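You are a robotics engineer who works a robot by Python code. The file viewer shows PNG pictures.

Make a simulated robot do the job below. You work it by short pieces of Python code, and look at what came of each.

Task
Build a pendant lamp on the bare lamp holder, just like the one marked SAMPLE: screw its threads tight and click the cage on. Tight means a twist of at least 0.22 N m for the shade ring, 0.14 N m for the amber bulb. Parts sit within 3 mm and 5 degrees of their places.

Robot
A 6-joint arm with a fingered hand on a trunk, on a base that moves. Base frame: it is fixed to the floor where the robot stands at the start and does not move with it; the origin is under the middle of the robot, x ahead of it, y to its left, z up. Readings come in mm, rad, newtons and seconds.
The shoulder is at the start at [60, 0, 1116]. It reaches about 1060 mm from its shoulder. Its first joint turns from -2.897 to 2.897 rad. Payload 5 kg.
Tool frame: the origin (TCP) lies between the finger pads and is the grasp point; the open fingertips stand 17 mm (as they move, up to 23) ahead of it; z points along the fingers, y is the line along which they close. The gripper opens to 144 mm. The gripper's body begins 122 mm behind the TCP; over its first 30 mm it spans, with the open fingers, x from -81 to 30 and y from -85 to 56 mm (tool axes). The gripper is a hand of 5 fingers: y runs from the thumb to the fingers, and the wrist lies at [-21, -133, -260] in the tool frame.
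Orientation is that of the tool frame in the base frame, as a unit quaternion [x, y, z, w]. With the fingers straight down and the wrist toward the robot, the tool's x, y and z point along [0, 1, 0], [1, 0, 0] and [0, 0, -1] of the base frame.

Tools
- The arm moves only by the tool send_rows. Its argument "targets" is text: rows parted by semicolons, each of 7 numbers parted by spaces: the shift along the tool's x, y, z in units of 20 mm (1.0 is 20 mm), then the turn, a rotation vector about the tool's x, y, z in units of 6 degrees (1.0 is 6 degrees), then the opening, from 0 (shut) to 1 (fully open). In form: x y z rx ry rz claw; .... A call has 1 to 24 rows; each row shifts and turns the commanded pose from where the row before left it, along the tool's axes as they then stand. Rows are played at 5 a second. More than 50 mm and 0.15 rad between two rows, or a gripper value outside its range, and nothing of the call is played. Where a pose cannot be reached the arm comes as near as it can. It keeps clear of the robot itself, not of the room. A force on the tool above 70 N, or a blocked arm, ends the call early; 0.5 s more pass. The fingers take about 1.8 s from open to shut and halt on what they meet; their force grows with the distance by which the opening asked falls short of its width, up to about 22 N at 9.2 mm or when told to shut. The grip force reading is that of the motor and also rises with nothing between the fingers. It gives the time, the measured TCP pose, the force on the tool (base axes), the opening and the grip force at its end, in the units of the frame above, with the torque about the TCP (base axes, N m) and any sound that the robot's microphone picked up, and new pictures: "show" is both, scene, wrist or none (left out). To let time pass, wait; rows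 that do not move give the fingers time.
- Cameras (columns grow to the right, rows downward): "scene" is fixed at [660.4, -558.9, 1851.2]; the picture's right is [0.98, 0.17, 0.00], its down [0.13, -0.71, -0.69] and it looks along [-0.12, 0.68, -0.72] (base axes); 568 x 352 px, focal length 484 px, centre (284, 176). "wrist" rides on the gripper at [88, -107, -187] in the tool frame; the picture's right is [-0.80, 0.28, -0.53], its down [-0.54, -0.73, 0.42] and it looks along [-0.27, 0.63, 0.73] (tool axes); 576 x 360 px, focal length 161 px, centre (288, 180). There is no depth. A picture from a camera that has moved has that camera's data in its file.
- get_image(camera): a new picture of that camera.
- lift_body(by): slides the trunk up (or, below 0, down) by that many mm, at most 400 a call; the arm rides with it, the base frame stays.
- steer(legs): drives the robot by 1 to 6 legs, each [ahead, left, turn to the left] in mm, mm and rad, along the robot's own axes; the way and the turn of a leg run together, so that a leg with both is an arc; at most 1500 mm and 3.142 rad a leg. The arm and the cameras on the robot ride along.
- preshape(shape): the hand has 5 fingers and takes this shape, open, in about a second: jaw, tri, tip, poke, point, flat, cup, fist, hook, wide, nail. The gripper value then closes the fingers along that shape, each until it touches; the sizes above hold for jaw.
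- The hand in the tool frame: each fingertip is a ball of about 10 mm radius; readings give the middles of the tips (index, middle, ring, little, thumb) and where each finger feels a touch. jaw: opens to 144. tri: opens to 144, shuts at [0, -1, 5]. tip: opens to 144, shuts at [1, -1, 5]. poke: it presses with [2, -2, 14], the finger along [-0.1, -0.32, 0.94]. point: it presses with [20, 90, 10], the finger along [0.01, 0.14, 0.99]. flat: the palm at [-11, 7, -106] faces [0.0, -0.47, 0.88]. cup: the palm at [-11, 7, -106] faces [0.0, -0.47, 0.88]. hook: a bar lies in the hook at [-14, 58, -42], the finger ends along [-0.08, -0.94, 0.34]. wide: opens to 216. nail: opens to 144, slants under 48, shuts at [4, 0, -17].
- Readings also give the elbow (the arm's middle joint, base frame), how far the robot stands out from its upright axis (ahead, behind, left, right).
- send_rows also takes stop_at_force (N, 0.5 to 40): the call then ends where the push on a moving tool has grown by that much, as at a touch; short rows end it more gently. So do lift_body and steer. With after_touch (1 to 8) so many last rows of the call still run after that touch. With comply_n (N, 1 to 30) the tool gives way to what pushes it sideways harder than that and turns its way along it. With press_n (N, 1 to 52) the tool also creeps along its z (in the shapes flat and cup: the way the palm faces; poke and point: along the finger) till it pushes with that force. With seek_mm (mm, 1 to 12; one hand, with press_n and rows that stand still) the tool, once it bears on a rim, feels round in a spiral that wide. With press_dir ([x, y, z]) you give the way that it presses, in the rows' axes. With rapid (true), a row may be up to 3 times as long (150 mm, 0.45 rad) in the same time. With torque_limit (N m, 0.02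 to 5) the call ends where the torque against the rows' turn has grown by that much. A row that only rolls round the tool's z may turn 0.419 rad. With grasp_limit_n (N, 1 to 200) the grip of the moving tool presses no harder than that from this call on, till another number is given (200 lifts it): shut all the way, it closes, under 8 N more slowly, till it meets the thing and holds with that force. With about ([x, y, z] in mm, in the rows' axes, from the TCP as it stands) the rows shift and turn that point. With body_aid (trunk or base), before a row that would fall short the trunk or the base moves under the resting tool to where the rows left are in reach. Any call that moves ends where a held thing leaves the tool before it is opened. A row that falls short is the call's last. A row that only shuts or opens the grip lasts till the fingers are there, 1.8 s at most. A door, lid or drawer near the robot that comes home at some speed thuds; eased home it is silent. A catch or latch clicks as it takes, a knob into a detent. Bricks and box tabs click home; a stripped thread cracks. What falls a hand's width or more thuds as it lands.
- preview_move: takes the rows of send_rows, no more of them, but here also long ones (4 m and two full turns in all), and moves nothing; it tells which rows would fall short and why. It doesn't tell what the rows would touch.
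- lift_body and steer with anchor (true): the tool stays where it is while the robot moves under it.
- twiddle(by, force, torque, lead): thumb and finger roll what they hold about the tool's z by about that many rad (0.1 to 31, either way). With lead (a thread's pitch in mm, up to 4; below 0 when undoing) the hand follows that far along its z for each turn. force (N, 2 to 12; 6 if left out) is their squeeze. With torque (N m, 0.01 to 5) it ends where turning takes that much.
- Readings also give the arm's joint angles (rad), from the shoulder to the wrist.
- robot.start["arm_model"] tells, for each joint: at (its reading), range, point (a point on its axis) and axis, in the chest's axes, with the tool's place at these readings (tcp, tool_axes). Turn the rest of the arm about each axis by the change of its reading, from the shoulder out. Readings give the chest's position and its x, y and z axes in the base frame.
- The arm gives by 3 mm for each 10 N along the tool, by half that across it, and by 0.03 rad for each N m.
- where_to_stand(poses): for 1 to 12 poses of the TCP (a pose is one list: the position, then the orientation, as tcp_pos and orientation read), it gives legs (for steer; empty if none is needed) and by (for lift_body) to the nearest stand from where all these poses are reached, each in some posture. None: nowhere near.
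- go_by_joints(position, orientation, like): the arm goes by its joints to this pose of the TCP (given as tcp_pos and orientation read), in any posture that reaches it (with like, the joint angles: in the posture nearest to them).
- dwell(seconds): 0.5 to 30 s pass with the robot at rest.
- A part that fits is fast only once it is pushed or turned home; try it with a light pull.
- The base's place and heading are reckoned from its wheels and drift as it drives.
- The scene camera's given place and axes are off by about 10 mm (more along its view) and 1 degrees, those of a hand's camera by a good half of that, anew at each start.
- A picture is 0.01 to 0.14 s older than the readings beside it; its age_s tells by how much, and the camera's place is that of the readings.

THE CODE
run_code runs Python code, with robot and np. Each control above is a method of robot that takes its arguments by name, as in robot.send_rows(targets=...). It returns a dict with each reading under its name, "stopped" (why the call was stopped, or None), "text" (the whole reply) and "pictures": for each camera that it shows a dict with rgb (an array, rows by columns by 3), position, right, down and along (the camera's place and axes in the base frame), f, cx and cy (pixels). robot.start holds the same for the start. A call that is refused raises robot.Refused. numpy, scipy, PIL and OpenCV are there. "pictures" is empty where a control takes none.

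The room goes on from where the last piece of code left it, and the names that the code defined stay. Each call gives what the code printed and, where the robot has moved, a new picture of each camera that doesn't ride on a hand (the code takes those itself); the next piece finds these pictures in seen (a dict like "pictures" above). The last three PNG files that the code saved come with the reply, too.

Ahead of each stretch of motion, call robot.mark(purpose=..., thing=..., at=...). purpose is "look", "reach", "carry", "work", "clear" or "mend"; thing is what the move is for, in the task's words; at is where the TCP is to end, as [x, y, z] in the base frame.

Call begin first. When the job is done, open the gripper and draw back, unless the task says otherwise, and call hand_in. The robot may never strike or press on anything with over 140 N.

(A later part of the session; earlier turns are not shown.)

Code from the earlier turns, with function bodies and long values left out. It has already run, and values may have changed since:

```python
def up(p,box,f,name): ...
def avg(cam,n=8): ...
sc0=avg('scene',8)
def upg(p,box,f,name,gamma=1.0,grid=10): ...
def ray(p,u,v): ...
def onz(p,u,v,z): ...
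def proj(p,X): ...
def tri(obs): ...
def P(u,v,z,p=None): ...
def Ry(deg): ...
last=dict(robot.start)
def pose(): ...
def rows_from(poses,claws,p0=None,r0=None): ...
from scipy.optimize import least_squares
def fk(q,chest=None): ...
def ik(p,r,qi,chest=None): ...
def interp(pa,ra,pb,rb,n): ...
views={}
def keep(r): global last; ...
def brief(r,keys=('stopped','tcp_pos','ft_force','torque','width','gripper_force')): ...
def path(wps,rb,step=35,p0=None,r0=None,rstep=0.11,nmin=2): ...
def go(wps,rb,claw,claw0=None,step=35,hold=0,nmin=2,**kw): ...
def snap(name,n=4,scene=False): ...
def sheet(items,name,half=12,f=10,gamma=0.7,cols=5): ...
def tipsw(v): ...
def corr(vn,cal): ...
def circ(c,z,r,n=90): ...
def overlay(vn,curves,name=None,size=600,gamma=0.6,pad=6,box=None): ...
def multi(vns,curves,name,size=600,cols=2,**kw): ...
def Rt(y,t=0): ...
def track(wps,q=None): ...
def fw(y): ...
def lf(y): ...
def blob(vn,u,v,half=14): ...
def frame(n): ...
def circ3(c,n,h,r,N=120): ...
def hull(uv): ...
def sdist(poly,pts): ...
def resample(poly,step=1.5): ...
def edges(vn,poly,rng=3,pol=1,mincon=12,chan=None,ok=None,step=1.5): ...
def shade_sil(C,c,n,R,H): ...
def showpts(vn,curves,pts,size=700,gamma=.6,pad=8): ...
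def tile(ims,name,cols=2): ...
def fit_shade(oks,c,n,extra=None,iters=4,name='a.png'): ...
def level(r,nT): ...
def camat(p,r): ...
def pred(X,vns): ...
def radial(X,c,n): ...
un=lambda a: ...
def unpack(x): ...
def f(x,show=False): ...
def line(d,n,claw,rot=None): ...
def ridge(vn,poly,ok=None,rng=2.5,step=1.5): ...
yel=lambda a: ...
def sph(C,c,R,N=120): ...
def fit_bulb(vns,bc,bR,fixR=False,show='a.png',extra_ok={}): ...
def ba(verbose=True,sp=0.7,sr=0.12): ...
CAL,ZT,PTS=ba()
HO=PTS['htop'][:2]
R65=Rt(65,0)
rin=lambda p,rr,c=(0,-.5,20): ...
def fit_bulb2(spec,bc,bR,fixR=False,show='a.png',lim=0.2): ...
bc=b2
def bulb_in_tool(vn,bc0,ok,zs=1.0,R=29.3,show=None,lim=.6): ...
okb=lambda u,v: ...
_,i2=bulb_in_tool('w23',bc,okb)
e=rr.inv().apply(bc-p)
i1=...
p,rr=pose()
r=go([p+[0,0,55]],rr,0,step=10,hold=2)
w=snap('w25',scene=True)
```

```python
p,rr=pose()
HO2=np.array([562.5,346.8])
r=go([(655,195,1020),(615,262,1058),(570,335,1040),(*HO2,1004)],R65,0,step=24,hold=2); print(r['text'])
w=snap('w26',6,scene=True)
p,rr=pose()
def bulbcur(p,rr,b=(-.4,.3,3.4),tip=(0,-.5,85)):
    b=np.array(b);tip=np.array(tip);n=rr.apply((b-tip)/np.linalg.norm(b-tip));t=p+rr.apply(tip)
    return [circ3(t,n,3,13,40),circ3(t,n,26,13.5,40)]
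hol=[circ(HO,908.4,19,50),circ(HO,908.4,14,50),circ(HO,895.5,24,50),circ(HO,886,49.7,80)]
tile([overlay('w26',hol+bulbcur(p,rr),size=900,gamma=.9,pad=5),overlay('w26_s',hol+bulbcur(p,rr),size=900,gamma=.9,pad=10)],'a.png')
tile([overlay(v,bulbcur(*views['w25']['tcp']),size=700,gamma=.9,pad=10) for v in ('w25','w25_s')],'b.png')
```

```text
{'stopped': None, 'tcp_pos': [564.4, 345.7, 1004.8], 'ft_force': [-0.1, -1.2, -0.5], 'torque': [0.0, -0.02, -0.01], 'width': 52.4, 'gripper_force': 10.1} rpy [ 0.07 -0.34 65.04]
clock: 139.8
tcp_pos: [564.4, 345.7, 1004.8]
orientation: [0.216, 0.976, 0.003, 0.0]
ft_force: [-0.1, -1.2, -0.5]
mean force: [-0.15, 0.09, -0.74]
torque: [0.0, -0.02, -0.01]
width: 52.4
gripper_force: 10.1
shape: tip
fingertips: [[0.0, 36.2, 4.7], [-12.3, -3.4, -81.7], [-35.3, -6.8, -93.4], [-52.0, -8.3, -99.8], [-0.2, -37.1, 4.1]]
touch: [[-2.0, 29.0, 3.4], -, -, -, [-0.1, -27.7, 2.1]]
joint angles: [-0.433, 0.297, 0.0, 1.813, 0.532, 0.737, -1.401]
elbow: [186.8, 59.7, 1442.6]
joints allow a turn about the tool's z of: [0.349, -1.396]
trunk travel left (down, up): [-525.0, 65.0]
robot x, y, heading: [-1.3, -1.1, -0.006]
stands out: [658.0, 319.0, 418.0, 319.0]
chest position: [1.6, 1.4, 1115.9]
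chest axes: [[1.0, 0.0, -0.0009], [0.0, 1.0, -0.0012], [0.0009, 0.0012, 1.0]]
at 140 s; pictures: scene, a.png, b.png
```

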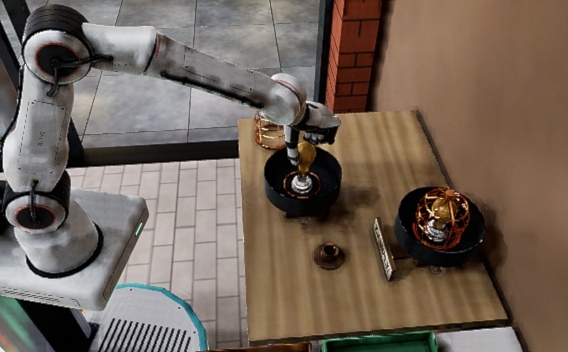

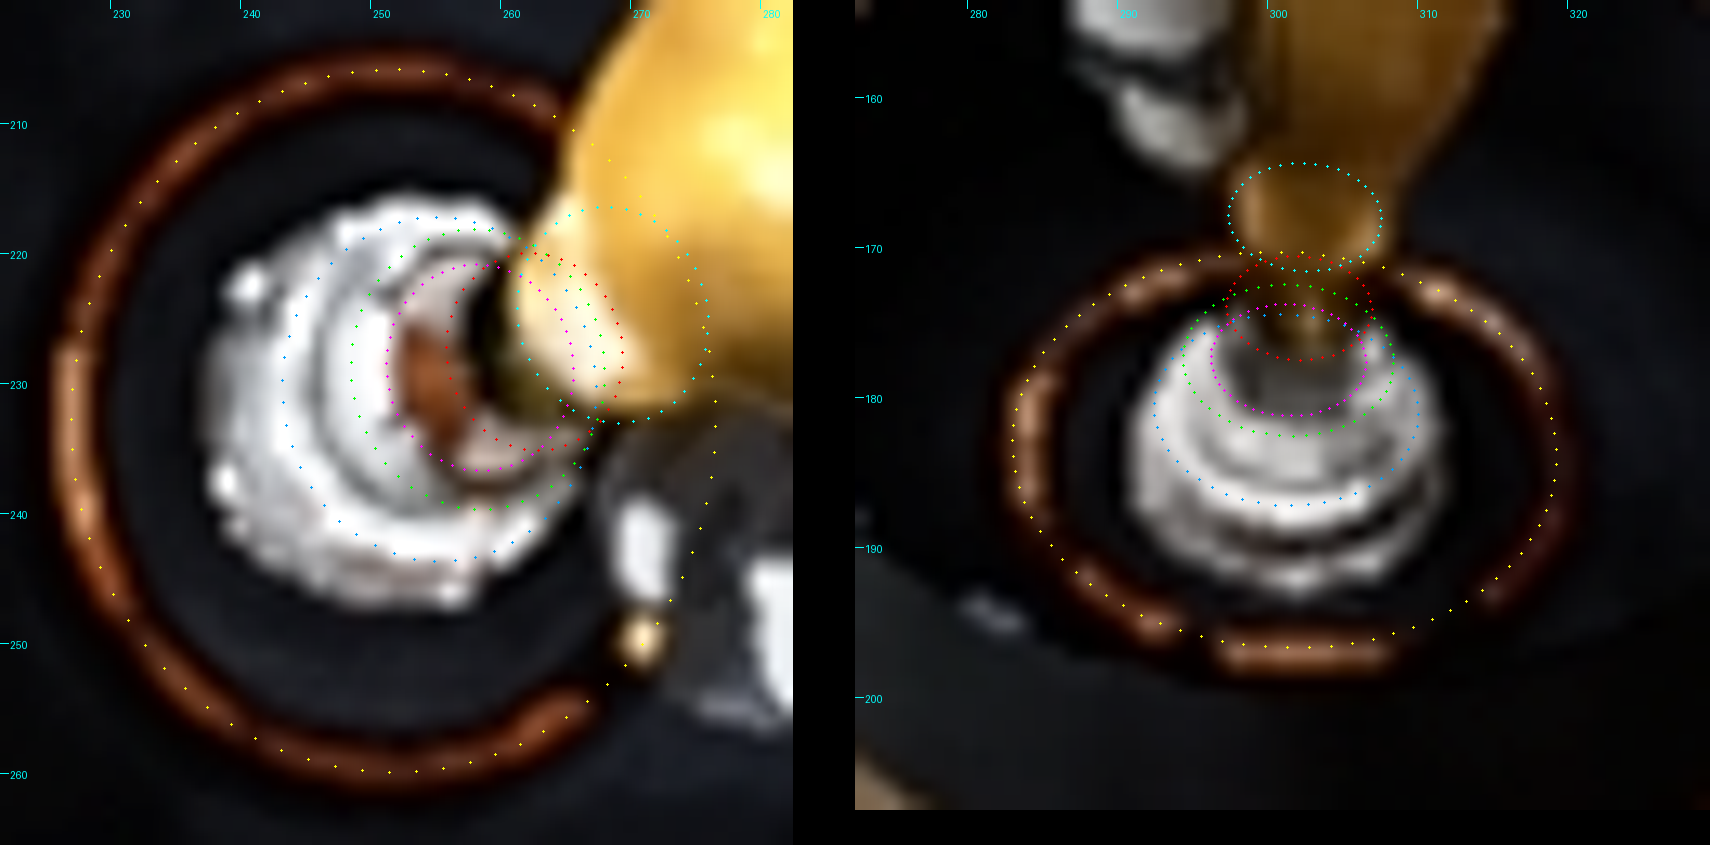

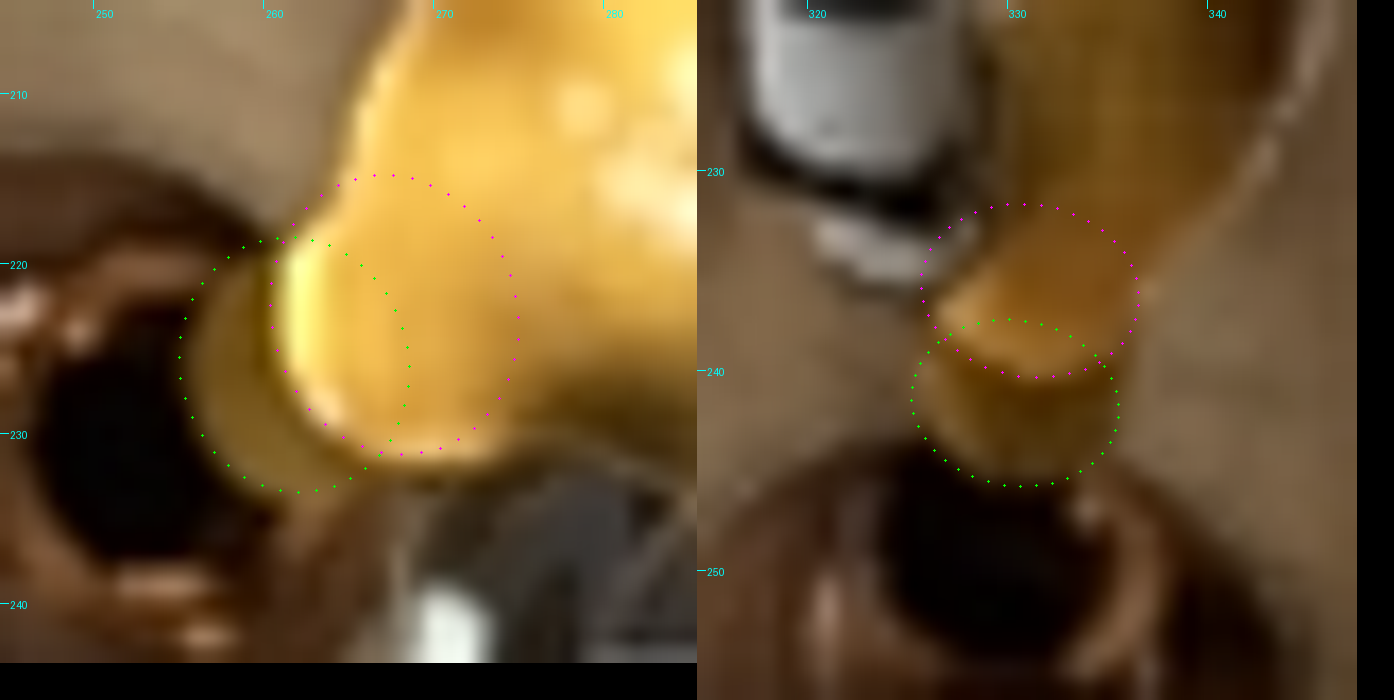

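```python
p,rr=pose()
d=np.array([-1.6,0.8,0])
ps=[(p+d*.7+[0,0,-2.5],rr),(p+d+[0,0,-5],rr)]+[(p+d+[0,0,-5-2.5*(i+1)],rr) for i in range(14)]
r=keep(robot.send_rows(targets=rows_from(ps,[0]*len(ps)),stop_at_force=3.0)); print(r['text'])
w=snap('w27',scene=True)
p,rr=pose()
tile([overlay('w27',hol+bulbcur(p,rr),size=900,gamma=.9,pad=15),overlay('w27_s',hol+bulbcur(p,rr),size=900,gamma=.9,pad=20)],'a.png')
```

```text
clock: 142.7
tcp_pos: [561.2, 347.7, 979.8]
orientation: [0.216, 0.976, 0.003, 0.001]
ft_force: [0.7, -0.7, -1.3]
torque: [0.05, -0.03, -0.05]
width: 51.5
gripper_force: 10.4
shape: tip
fingertips: [[0.4, 34.6, 5.2], [-12.3, -3.4, -81.7], [-35.3, -6.8, -93.4], [-52.0, -8.3, -99.8], [-0.6, -37.9, 4.6]]
touch: [[-1.2, 28.2, 4.2], -, -, -, [-0.8, -29.4, 3.8]]
joint angles: [-0.435, 0.323, 0.0, 1.845, 0.602, 0.684, -1.454]
elbow: [196.3, 62.8, 1437.2]
joints allow a turn about the tool's z of: [0.349, -1.571]
trunk travel left (down, up): [-525.0, 65.0]
robot x, y, heading: [-1.3, -1.1, -0.006]
stands out: [656.0, 319.0, 417.0, 319.0]
chest position: [1.6, 1.3, 1115.8]
chest axes: [[1.0, 0.0, -0.001], [0.0, 1.0, -0.0011], [0.001, 0.0011, 1.0]]
stopped in row 12: the force on the tool changed by as much as was asked; the commanded pose now lies on the row's line, as far along as the tool got
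at 143 s; pictures: scene, a.png
```

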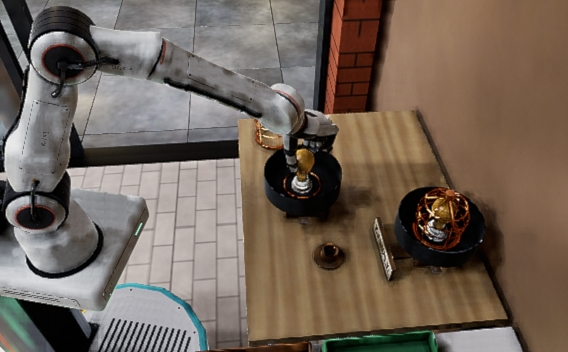

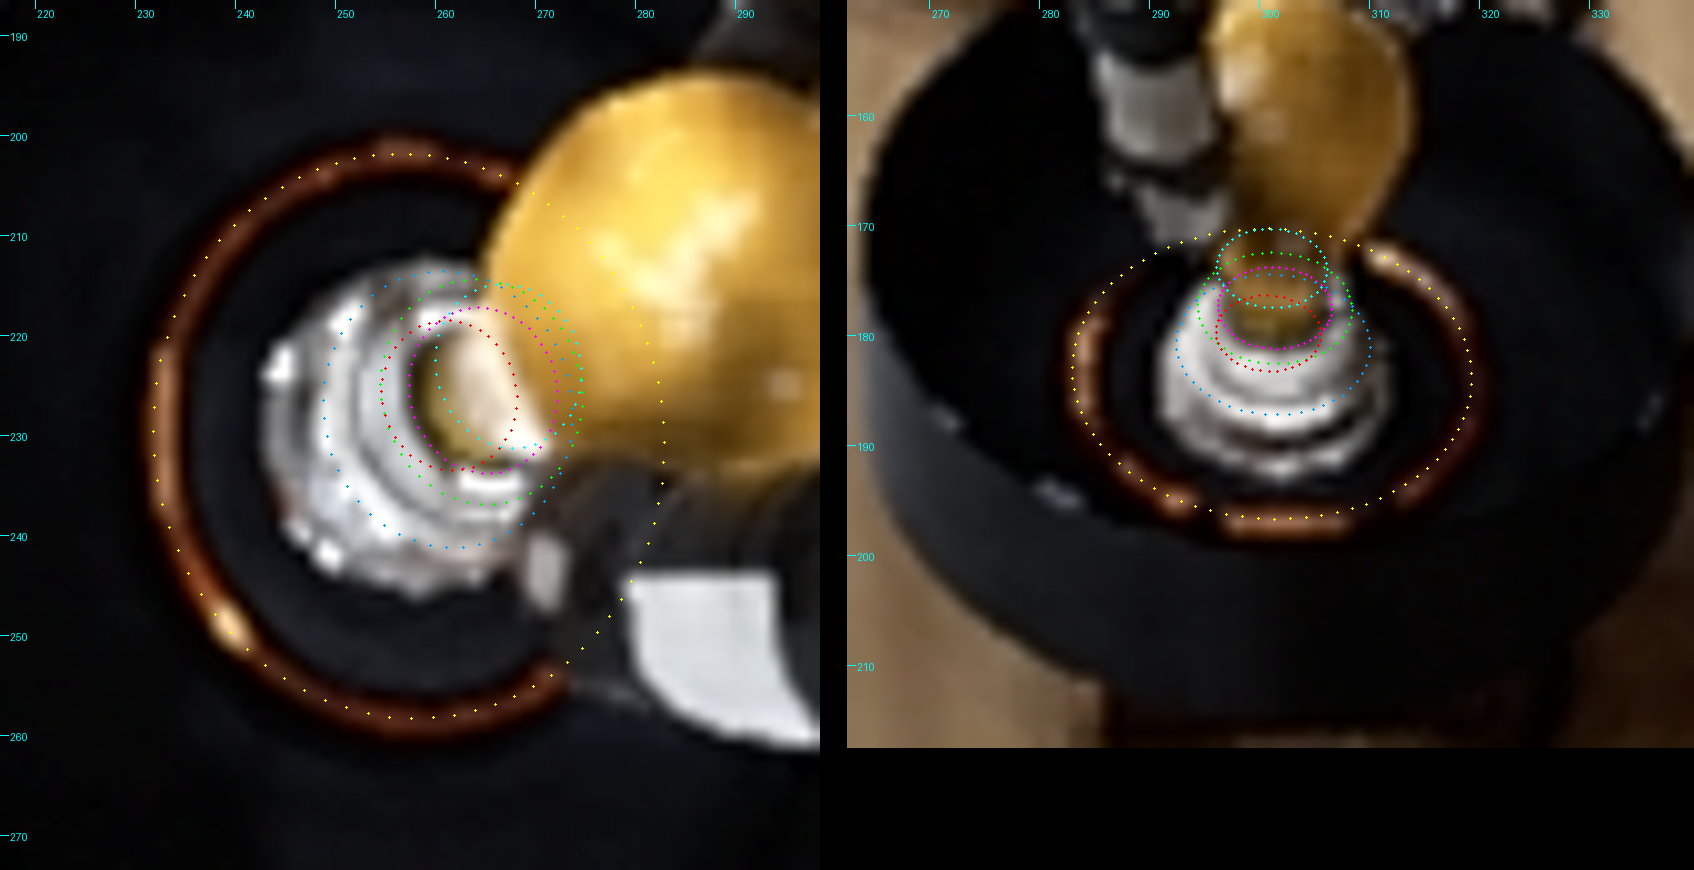

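```python
p,rr=pose()
d=np.array([1.0,-1.0,0])
ps=[(p+d,rr),(p+d+[0,0,-.7],rr)]+[(p+d+[0,0,-.7-1.5*(i+1)],rr) for i in range(9)]
r=keep(robot.send_rows(targets=rows_from(ps,[0]*len(ps)),stop_at_force=4.0)); print(r['text'])
w=snap('w28',scene=True)
p,rr=pose()
tile([overlay('w28',hol+bulbcur(p,rr),size=900,gamma=.9,pad=15),overlay('w28_s',hol+bulbcur(p,rr),size=900,gamma=.9,pad=20)],'a.png')
```

```text
clock: 144.0
tcp_pos: [561.4, 347.5, 979.5]
orientation: [0.216, 0.976, 0.003, 0.001]
ft_force: [-1.8, -0.6, 0.7]
torque: [0.03, 0.01, 0.06]
width: 51.5
gripper_force: 9.1
shape: tip
fingertips: [[0.4, 34.6, 5.2], [-12.3, -3.4, -81.7], [-35.3, -6.8, -93.4], [-52.0, -8.3, -99.8], [-0.6, -37.9, 4.6]]
touch: [[-2.5, 28.1, 4.2], -, -, -, [0.4, -28.8, 2.8]]
joint angles: [-0.435, 0.325, 0.0, 1.845, 0.604, 0.686, -1.456]
elbow: [196.3, 62.8, 1437.2]
joints allow a turn about the tool's z of: [0.349, -1.571]
trunk travel left (down, up): [-525.0, 65.0]
robot x, y, heading: [-1.3, -1.1, -0.006]
stands out: [656.0, 319.0, 417.0, 319.0]
chest position: [1.4, 1.4, 1115.8]
chest axes: [[1.0, 0.0, -0.0008], [0.0, 1.0, -0.0011], [0.0008, 0.0011, 1.0]]
stopped in row 4: the force on the tool changed by as much as was asked; the commanded pose now lies on the row's line, as far along as the tool got
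at 144 s; pictures: scene, a.png
```

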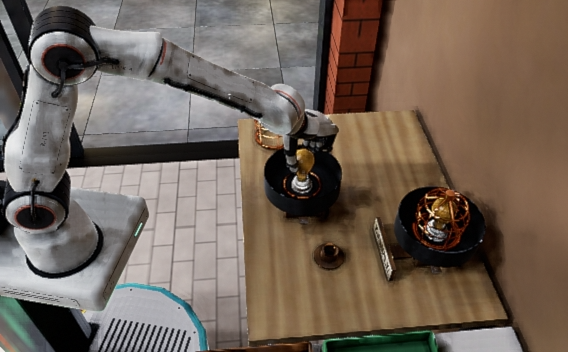

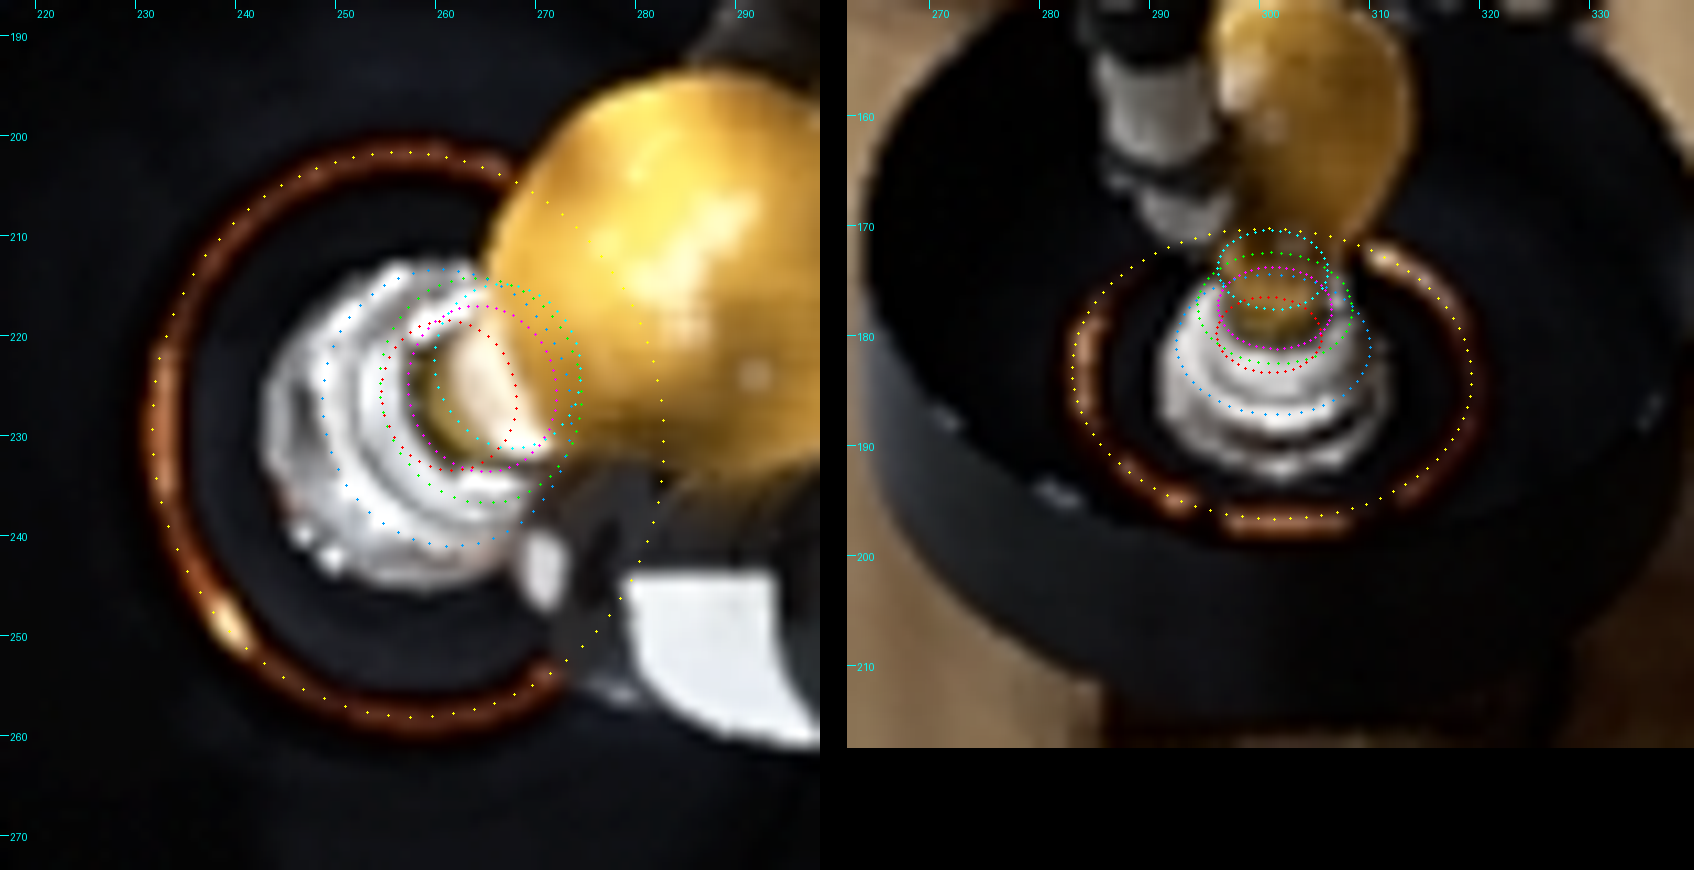

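```python
robot.mark(purpose='work',thing='amber bulb',at=[562,347,972])
r=keep(robot.twiddle(by=6.3,force=9,torque=0.19,lead=3.3)); print(r['text'])
w=snap('w29',scene=True)
def bulb_z(vn,z0,ok):
    C=corr(vn,CAL);b=np.r_[HO,z0]
    for it in range(3):
        e=edges(vn,hull(proj(C,sph(C,b,29.3))),rng=3 if it==0 else 2,pol=-1,chan=lambda a:a[...,0],ok=ok,mincon=15,step=1)
        s=least_squares(lambda x:np.r_[sdist(hull(proj(C,sph(C,x,29.3))),e)/.5*np.sqrt(20/len(e)),(x[:2]-HO)/.7],b,loss='soft_l1');b=s.x
    print(vn,b.round(1)); return showpts(vn,[sph(C,b,29.3,60),hol[0]],e,600,gamma=.9,pad=10)
okw=lambda u,v:v<208 and u<296
oksb=lambda u,v:(u>305 and 152<v<166)
tile([bulb_z('w28',976,okw),bulb_z('w29',973,okw),bulb_z('w28_s',976,oksb),bulb_z('w29_s',973,oksb)],'a.png')
```

```text
clock: 166.5
tcp_pos: [563.9, 345.6, 975.7]
orientation: [0.217, 0.976, -0.001, 0.001]
ft_force: [0.8, -0.3, -0.2]
torque: [-0.03, 0.04, 0.02]
width: 56.6
gripper_force: 0.1
shape: tip
fingertips: [[8.8, 39.5, 6.2], [-12.0, -3.5, -72.5], [-35.4, -8.8, -83.9], [-51.3, -10.2, -92.9], [-9.1, -40.5, 4.5]]
joint angles: [-0.435, 0.332, 0.0, 1.843, 0.597, 0.679, -1.449]
elbow: [197.5, 62.9, 1439.5]
trunk travel left (down, up): [-525.0, 65.0]
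robot x, y, heading: [-1.3, -1.1, -0.006]
stands out: [657.0, 319.0, 422.0, 319.0]
chest position: [1.5, 1.4, 1115.9]
chest axes: [[1.0, 0.0, -0.001], [0.0, 1.0, -0.0012], [0.001, 0.0012, 1.0]]
fingers rolled: 6.318
strokes: 11
w28 [563.  346.  978.3]
w29 [562.6 346.6 973.6]
w28_s [563.8 346.5 976.6]
w29_s [563.7 346.5 972.3]
at 166 s; pictures: scene, a.png
```

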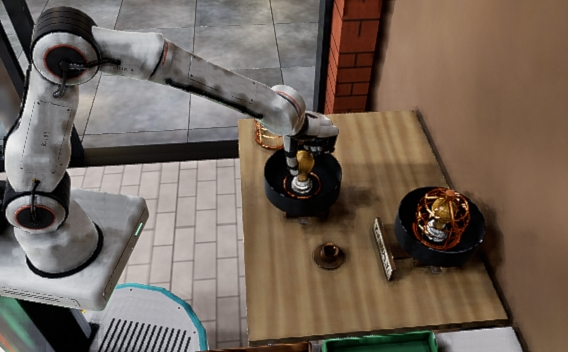

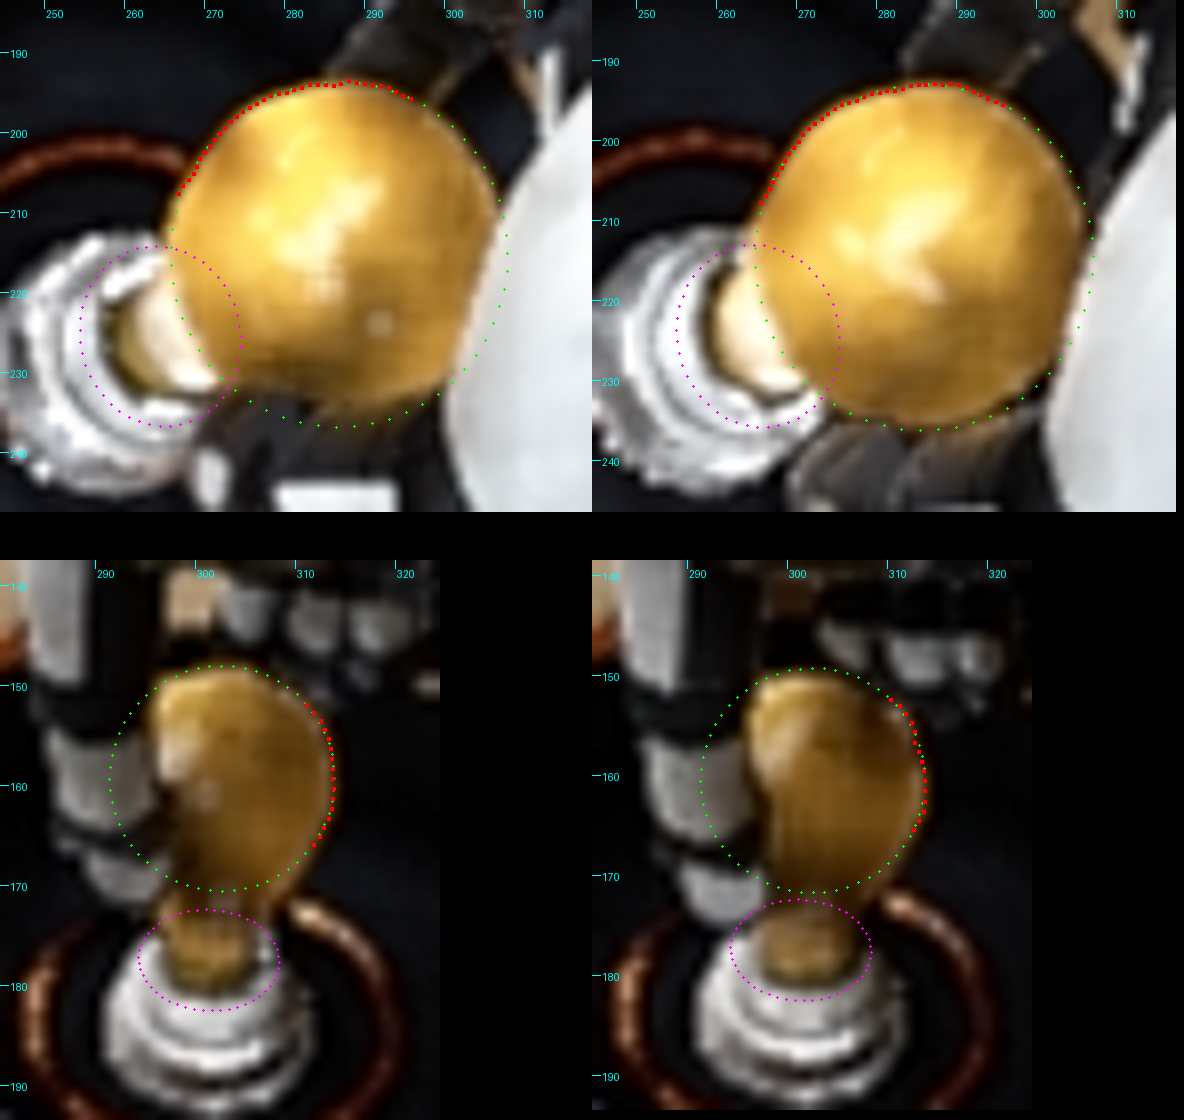

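```python
r=keep(robot.twiddle(by=14,force=10,torque=0.19,lead=3.6)); print(r['text'])
w=snap('w30',scene=True)
z=last['tcp_pos'][2]-3.5
tile([bulb_z('w30',z,okw),upg(views['w30_s'],(265,130,340,205),9,None,0.8)],'a.png')
```

```text
clock: 191.2
tcp_pos: [561.9, 347.3, 972.6]
orientation: [0.217, 0.976, 0.0, 0.0]
ft_force: [-0.2, -0.6, 0.4]
mean force: [-0.42, -1.79, 0.04]
torque: [-0.01, 0.01, 0.01]
width: 60.4
gripper_force: 0.0
shape: tip
fingertips: [[-0.6, 39.8, 4.6], [-12.1, -4.1, -73.2], [-36.1, -7.7, -84.1], [-52.4, -9.9, -93.3], [1.0, -41.0, 4.2]]
joint angles: [-0.435, 0.337, 0.0, 1.845, 0.611, 0.675, -1.461]
elbow: [199.1, 63.7, 1437.6]
trunk travel left (down, up): [-525.0, 65.0]
robot x, y, heading: [-1.3, -1.1, -0.006]
stands out: [657.0, 319.0, 419.0, 319.0]
chest position: [1.6, 1.4, 1115.8]
chest axes: [[1.0, 0.0, -0.001], [0.0, 1.0, -0.0012], [0.001, 0.0012, 1.0]]
fingers rolled: 7.662
strokes: 11
stopped: the twist at the wrist rose to the torque asked for
w30 [562.5 346.7 967.9]
at 191 s; pictures: scene, a.png
```

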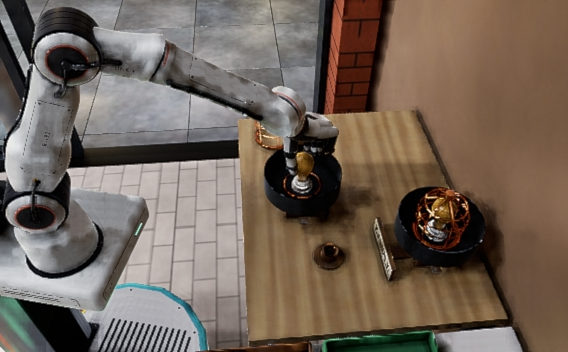

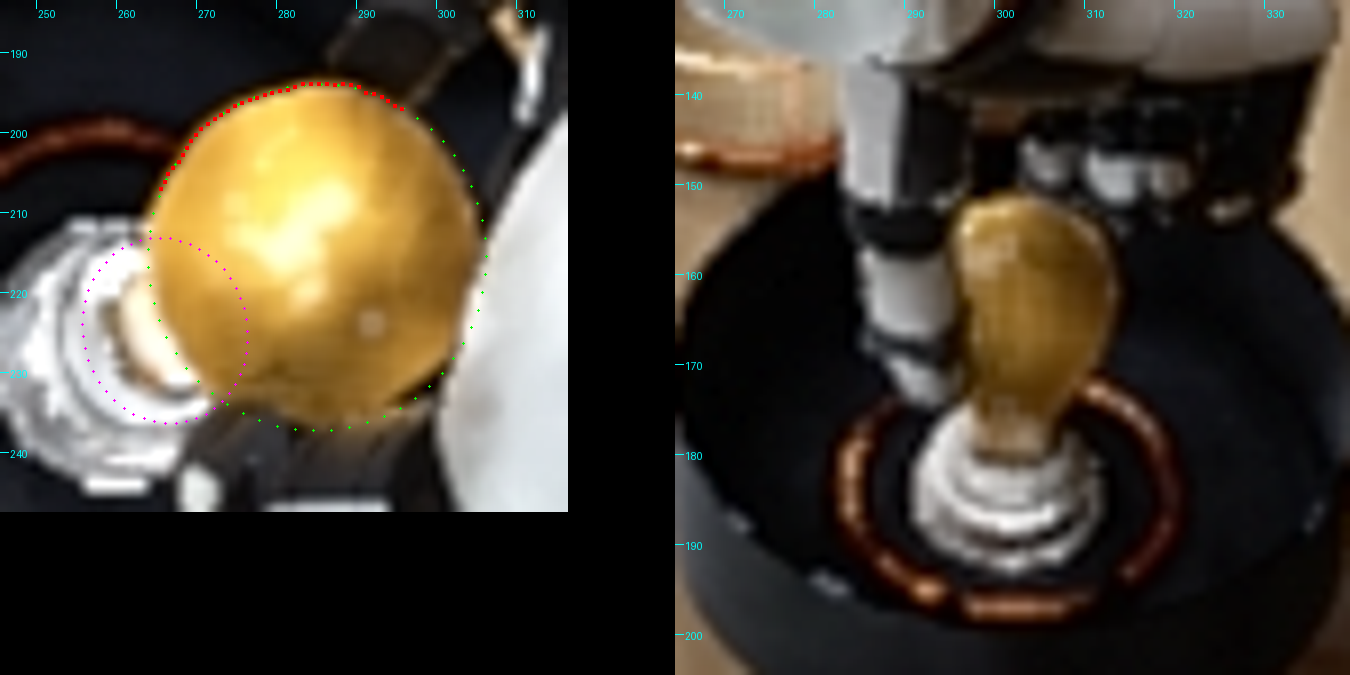

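```python
r=keep(robot.send_rows(targets='0 0 0 0 0 0 0',grasp_limit_n=10)); brief(r)
r=keep(robot.send_rows(targets='; '.join(['0 0 0 0 0 0.1 0']*16),torque_limit=0.16)); brief(r); print(r['fingertips'])
T=[r['torque']]
for i in range(3):
    r=keep(robot.dwell(seconds=0.5)); T.append(r['torque'])
print(T,np.mean(T,0).round(3)); print(r['text'])
```

```text
{'stopped': None, 'tcp_pos': [561.9, 347.3, 972.7], 'ft_force': [0.0, -0.1, 0.4], 'torque': [0.01, -0.03, 0.04], 'width': 53.8, 'gripper_force': 9.8} rpy [ 0.    0.   64.93]
{'stopped': 'stopped in row 6: the torque grew by the amount asked; the commanded pose is now the measured one', 'tcp_pos': [561.9, 347.7, 972.9], 'ft_force': [-0.7, -0.6, -0.1], 'torque': [0.05, -0.01, 0.19], 'width': 53.3, 'gripper_force': 9.3} rpy [ 0.14  0.39 62.46]
[[0.8, 36.3, 4.5], [-11.7, -3.0, -83.7], [-35.7, -6.0, -93.4], [-53.5, -7.8, -100.1], [-0.2, -37.5, 4.3]]
[[0.05, -0.01, 0.19], [0.01, 0.0, 0.21], [-0.02, -0.01, 0.24], [0.03, -0.03, 0.26]] [ 0.018 -0.012  0.225]
clock: 196.5
tcp_pos: [561.8, 347.7, 972.8]
orientation: [0.237, 0.972, -0.002, -0.001]
ft_force: [-0.9, -0.5, -0.4]
mean force: [-0.63, -0.47, 0.28]
torque: [0.03, -0.03, 0.26]
width: 53.2
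gripper_force: 9.8
shape: tip
fingertips: [[-0.4, 35.9, 4.8], [-11.7, -3.0, -83.7], [-35.7, -6.0, -93.4], [-53.5, -7.8, -100.1], [-0.2, -37.5, 4.3]]
touch: [[0.0, 28.9, 6.8], -, -, -, [-0.7, -29.4, 6.4]]
joint angles: [-0.443, 0.328, 0.0, 1.855, 0.597, 0.642, -1.393]
elbow: [198.2, 63.5, 1439.2]
trunk travel left (down, up): [-525.0, 65.0]
robot x, y, heading: [-1.3, -1.1, -0.006]
stands out: [657.0, 319.0, 417.0, 319.0]
chest position: [1.5, 1.4, 1115.9]
chest axes: [[1.0, 0.0, -0.0009], [0.0, 1.0, -0.0011], [0.0009, 0.0011, 1.0]]
at 196 s; pictures: scene
```

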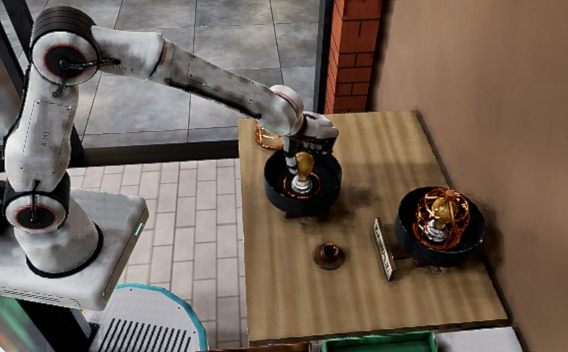

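```python
KN=PTS['knob']; print(KN)
cur=[circ(KN,KN[2]-1.5,10.5,40),circ(KN,KN[2]-19,10.5,40),circ(KN,800,60,90),circ(KN,808,60,90),circ(KN,808,53,90)]
overlay('w3',cur,'a.png',size=1400,gamma=.9,pad=12)
overlay('w4',cur[2:],'b.png',size=1400,gamma=.9,pad=25)
multi(['w2','w7','w0_s','w12'],cur,'c.png',size=700,gamma=.9,pad=10)
```

```text
[432.02061983 619.04077082 948.95688756]
at 196 s; pictures: a.png, b.png, c.png
```

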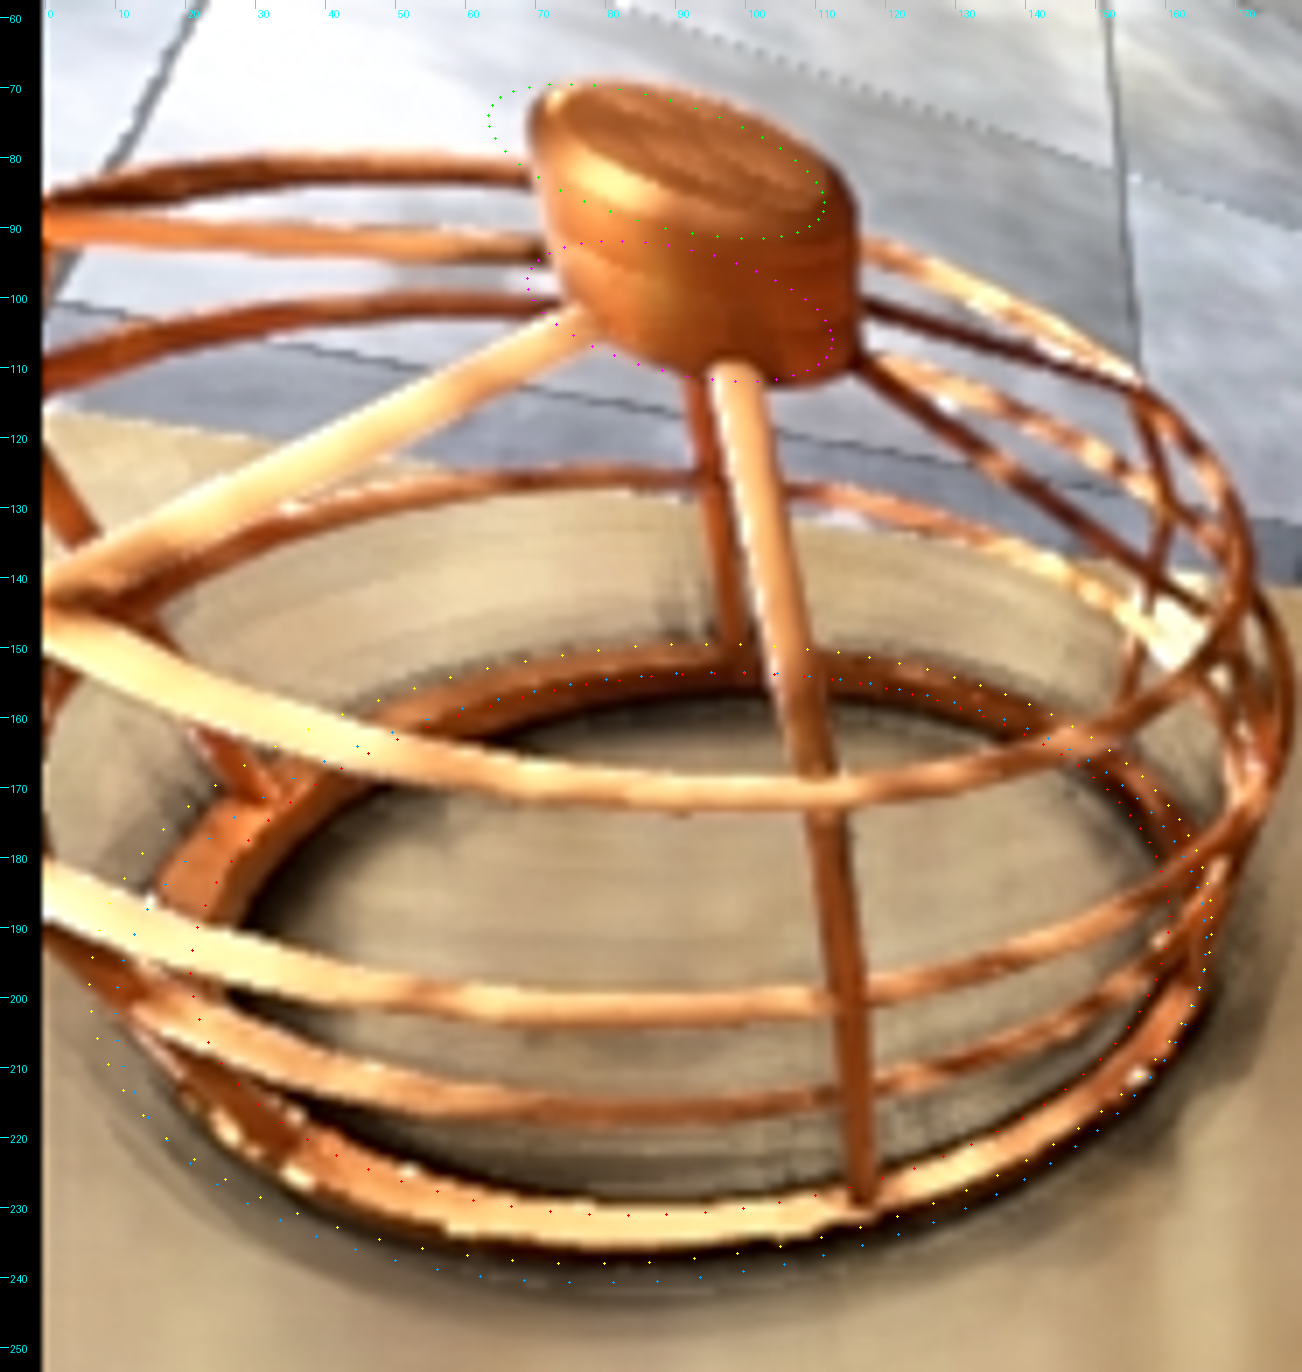

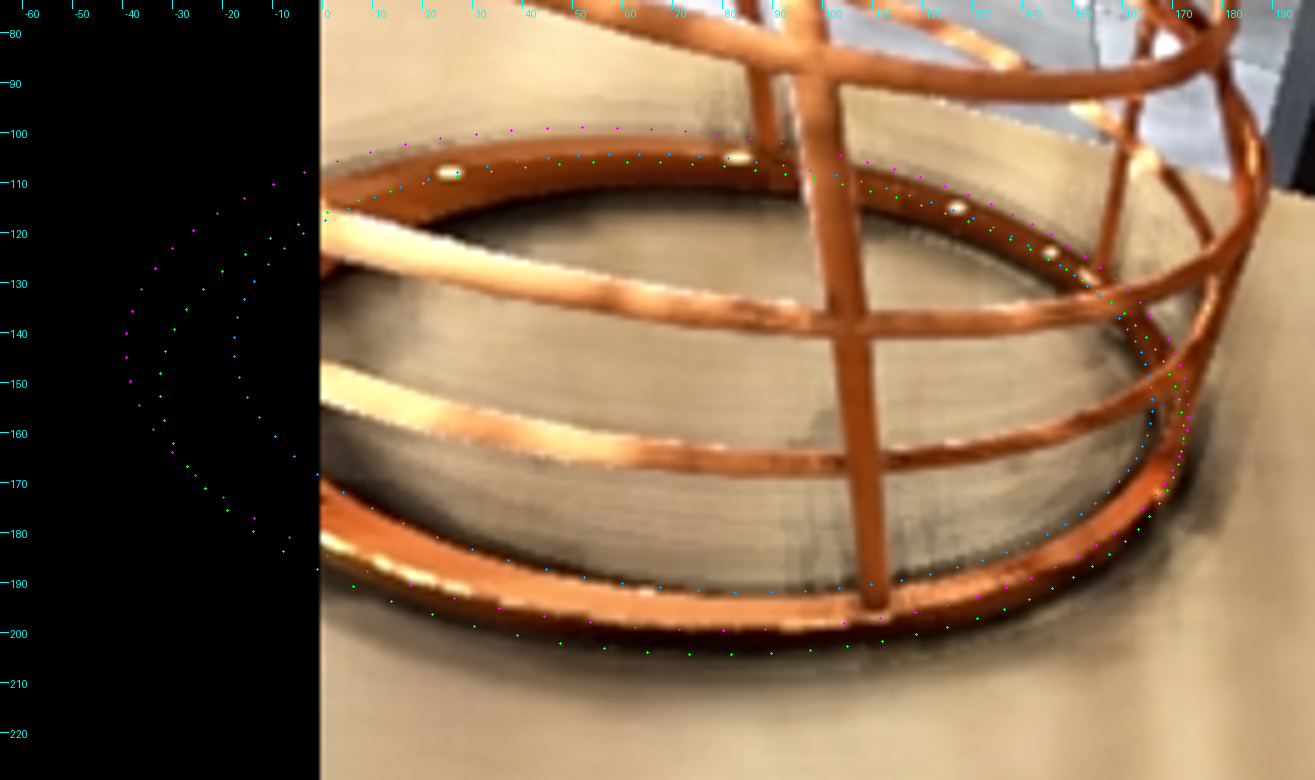

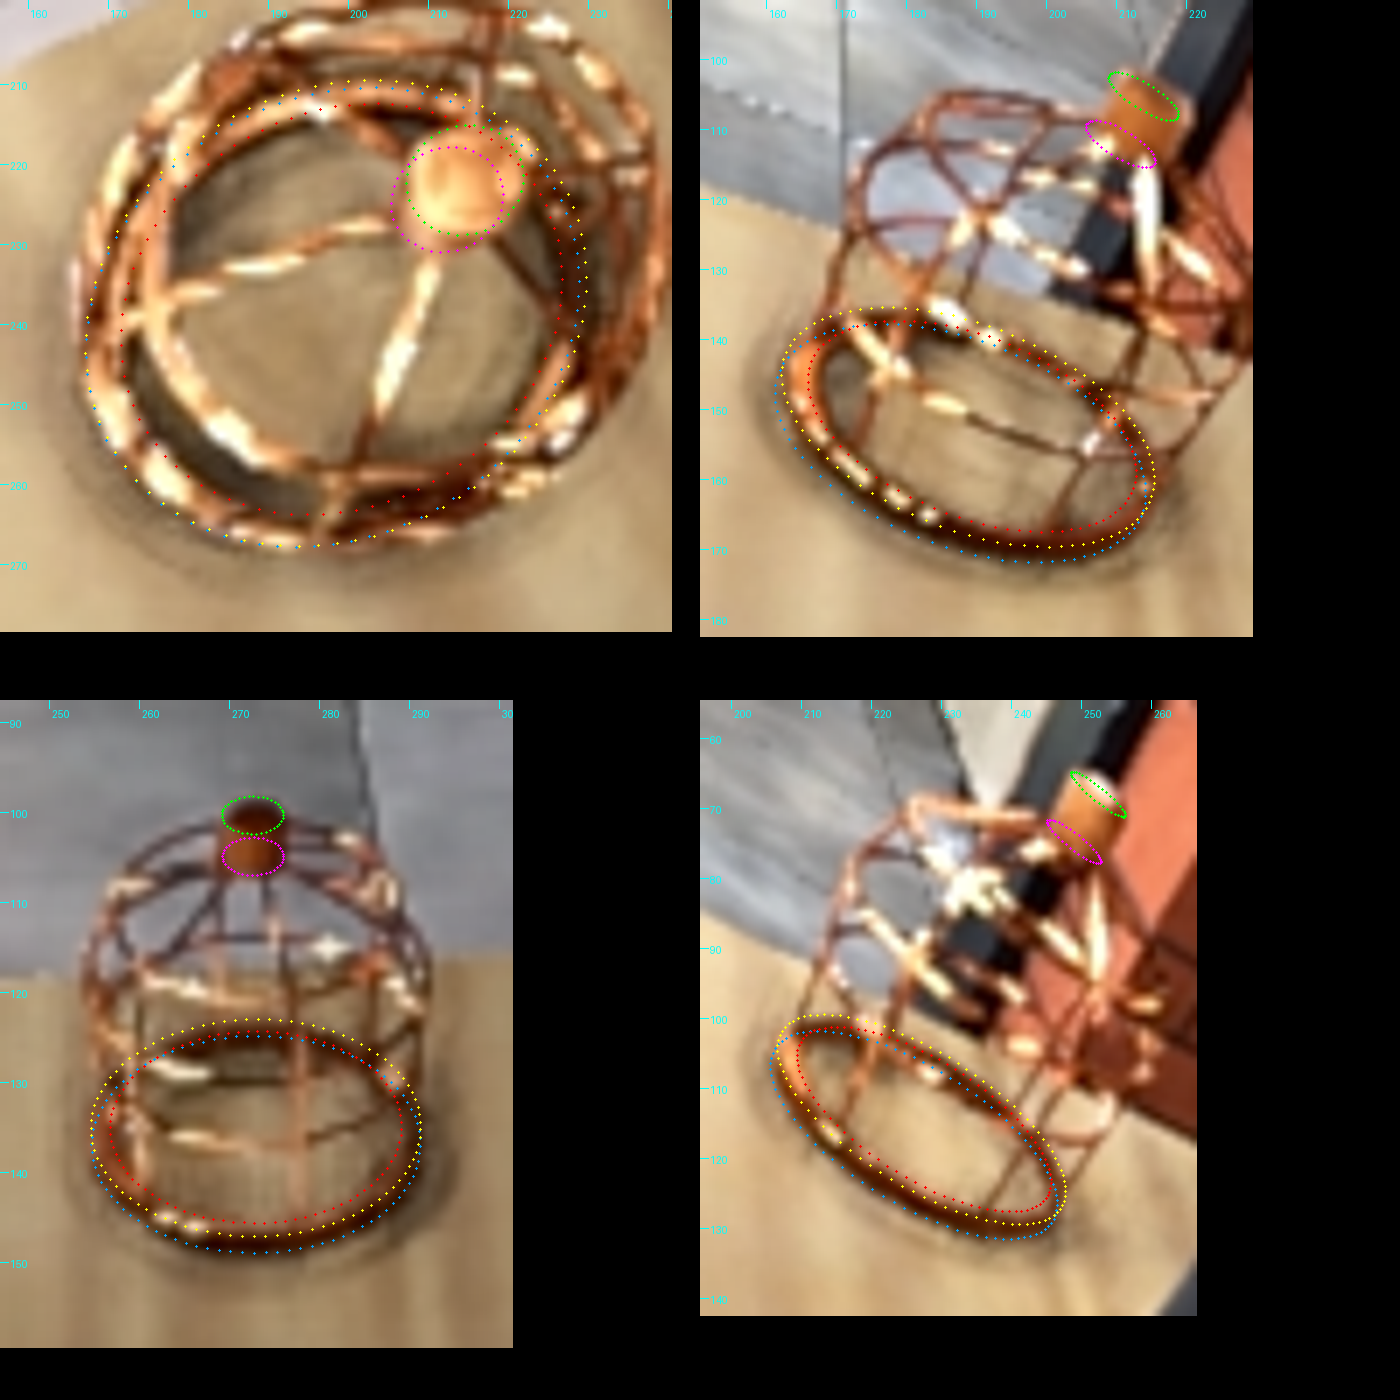

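```python
KN=np.array([432.8,619.8,949.])
track([('up',(562,347,1030),R65),('over',(*KN[:2],1000),R65),('grip',(*KN[:2],945),R65),('lift',(*KN[:2],1060),R65),('carry',(*HO,1165),R65),('set',(*HO,1020),R65)])
p,rr=pose()
robot.mark(purpose='clear',thing='amber bulb',at=list((p+[0,0,55]).round(1)))
r=keep(robot.send_rows(targets=rows_from([(p,rr),(p+[0,0,5],rr),(p+[0,0,18],rr),(p+[0,0,36],rr),(p+[0,0,52],rr)],[0.5]*5))); brief(r)
robot.mark(purpose='reach',thing='cage',at=[*KN[:2],945])
r=go([(535,410,1040),(450,585,1025),(*KN[:2],985)],R65,0.33,claw0=0.5,step=30,hold=1); print(r['fingertips'])
w=snap('w31',scene=True)
cagec=lambda K,z0=800:[circ(K,z0+147.5,10,40),circ(K,z0+130,10,40),circ(K,z0,59,90),circ(K,z0+7,59,90),circ(K,z0+7,53,90)]
overlay('w31',cagec(KN),'a.png',size=1100,gamma=.9,pad=12)
tile([upg(views['w31_s'],(255,130,350,225),9,None,0.8),upg(sc0,(390,175,490,275),9,None,0.8)],'b.png')
```

```text
up [-0.44  0.26  0.    1.79  0.46  0.78 -1.34] 0.0 88 73
over [-0.97  0.51  0.    1.51  0.06  0.56 -0.46] 0.0 70 68
grip [-0.97  0.58  0.    1.56  0.15  0.44 -0.48] 0.0 56 56
lift [-0.97  0.46  0.    1.44 -0.01  0.71 -0.45] 0.0 86 58
carry [-0.44  0.18  0.    1.57  0.2   1.1  -1.2 ] 0.0 106 87
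set [-0.44  0.28  0.    1.8   0.49  0.76 -1.36] 0.0 86 86
{'stopped': None, 'tcp_pos': [565.3, 349.4, 1023.1], 'ft_force': [-0.3, 0.1, 0.6], 'torque': [-0.02, -0.01, 0.02], 'width': 70.9, 'gripper_force': 0.0} rpy [ 0.17  0.28 62.12]
{'stopped': None, 'tcp_pos': [430.1, 616.6, 986.7], 'ft_force': [0.6, -0.9, 0.4], 'torque': [0.0, 0.05, -0.05], 'width': 44.5, 'gripper_force': 0.1} rpy [-0.11 -0.02 64.93]
[[-0.5, 31.3, 4.9], [-11.5, -5.3, -68.6], [-34.5, -10.5, -79.9], [-50.4, -11.4, -89.3], [-0.1, -32.0, 4.1]]
at 202 s; pictures: scene, a.png, b.png
```

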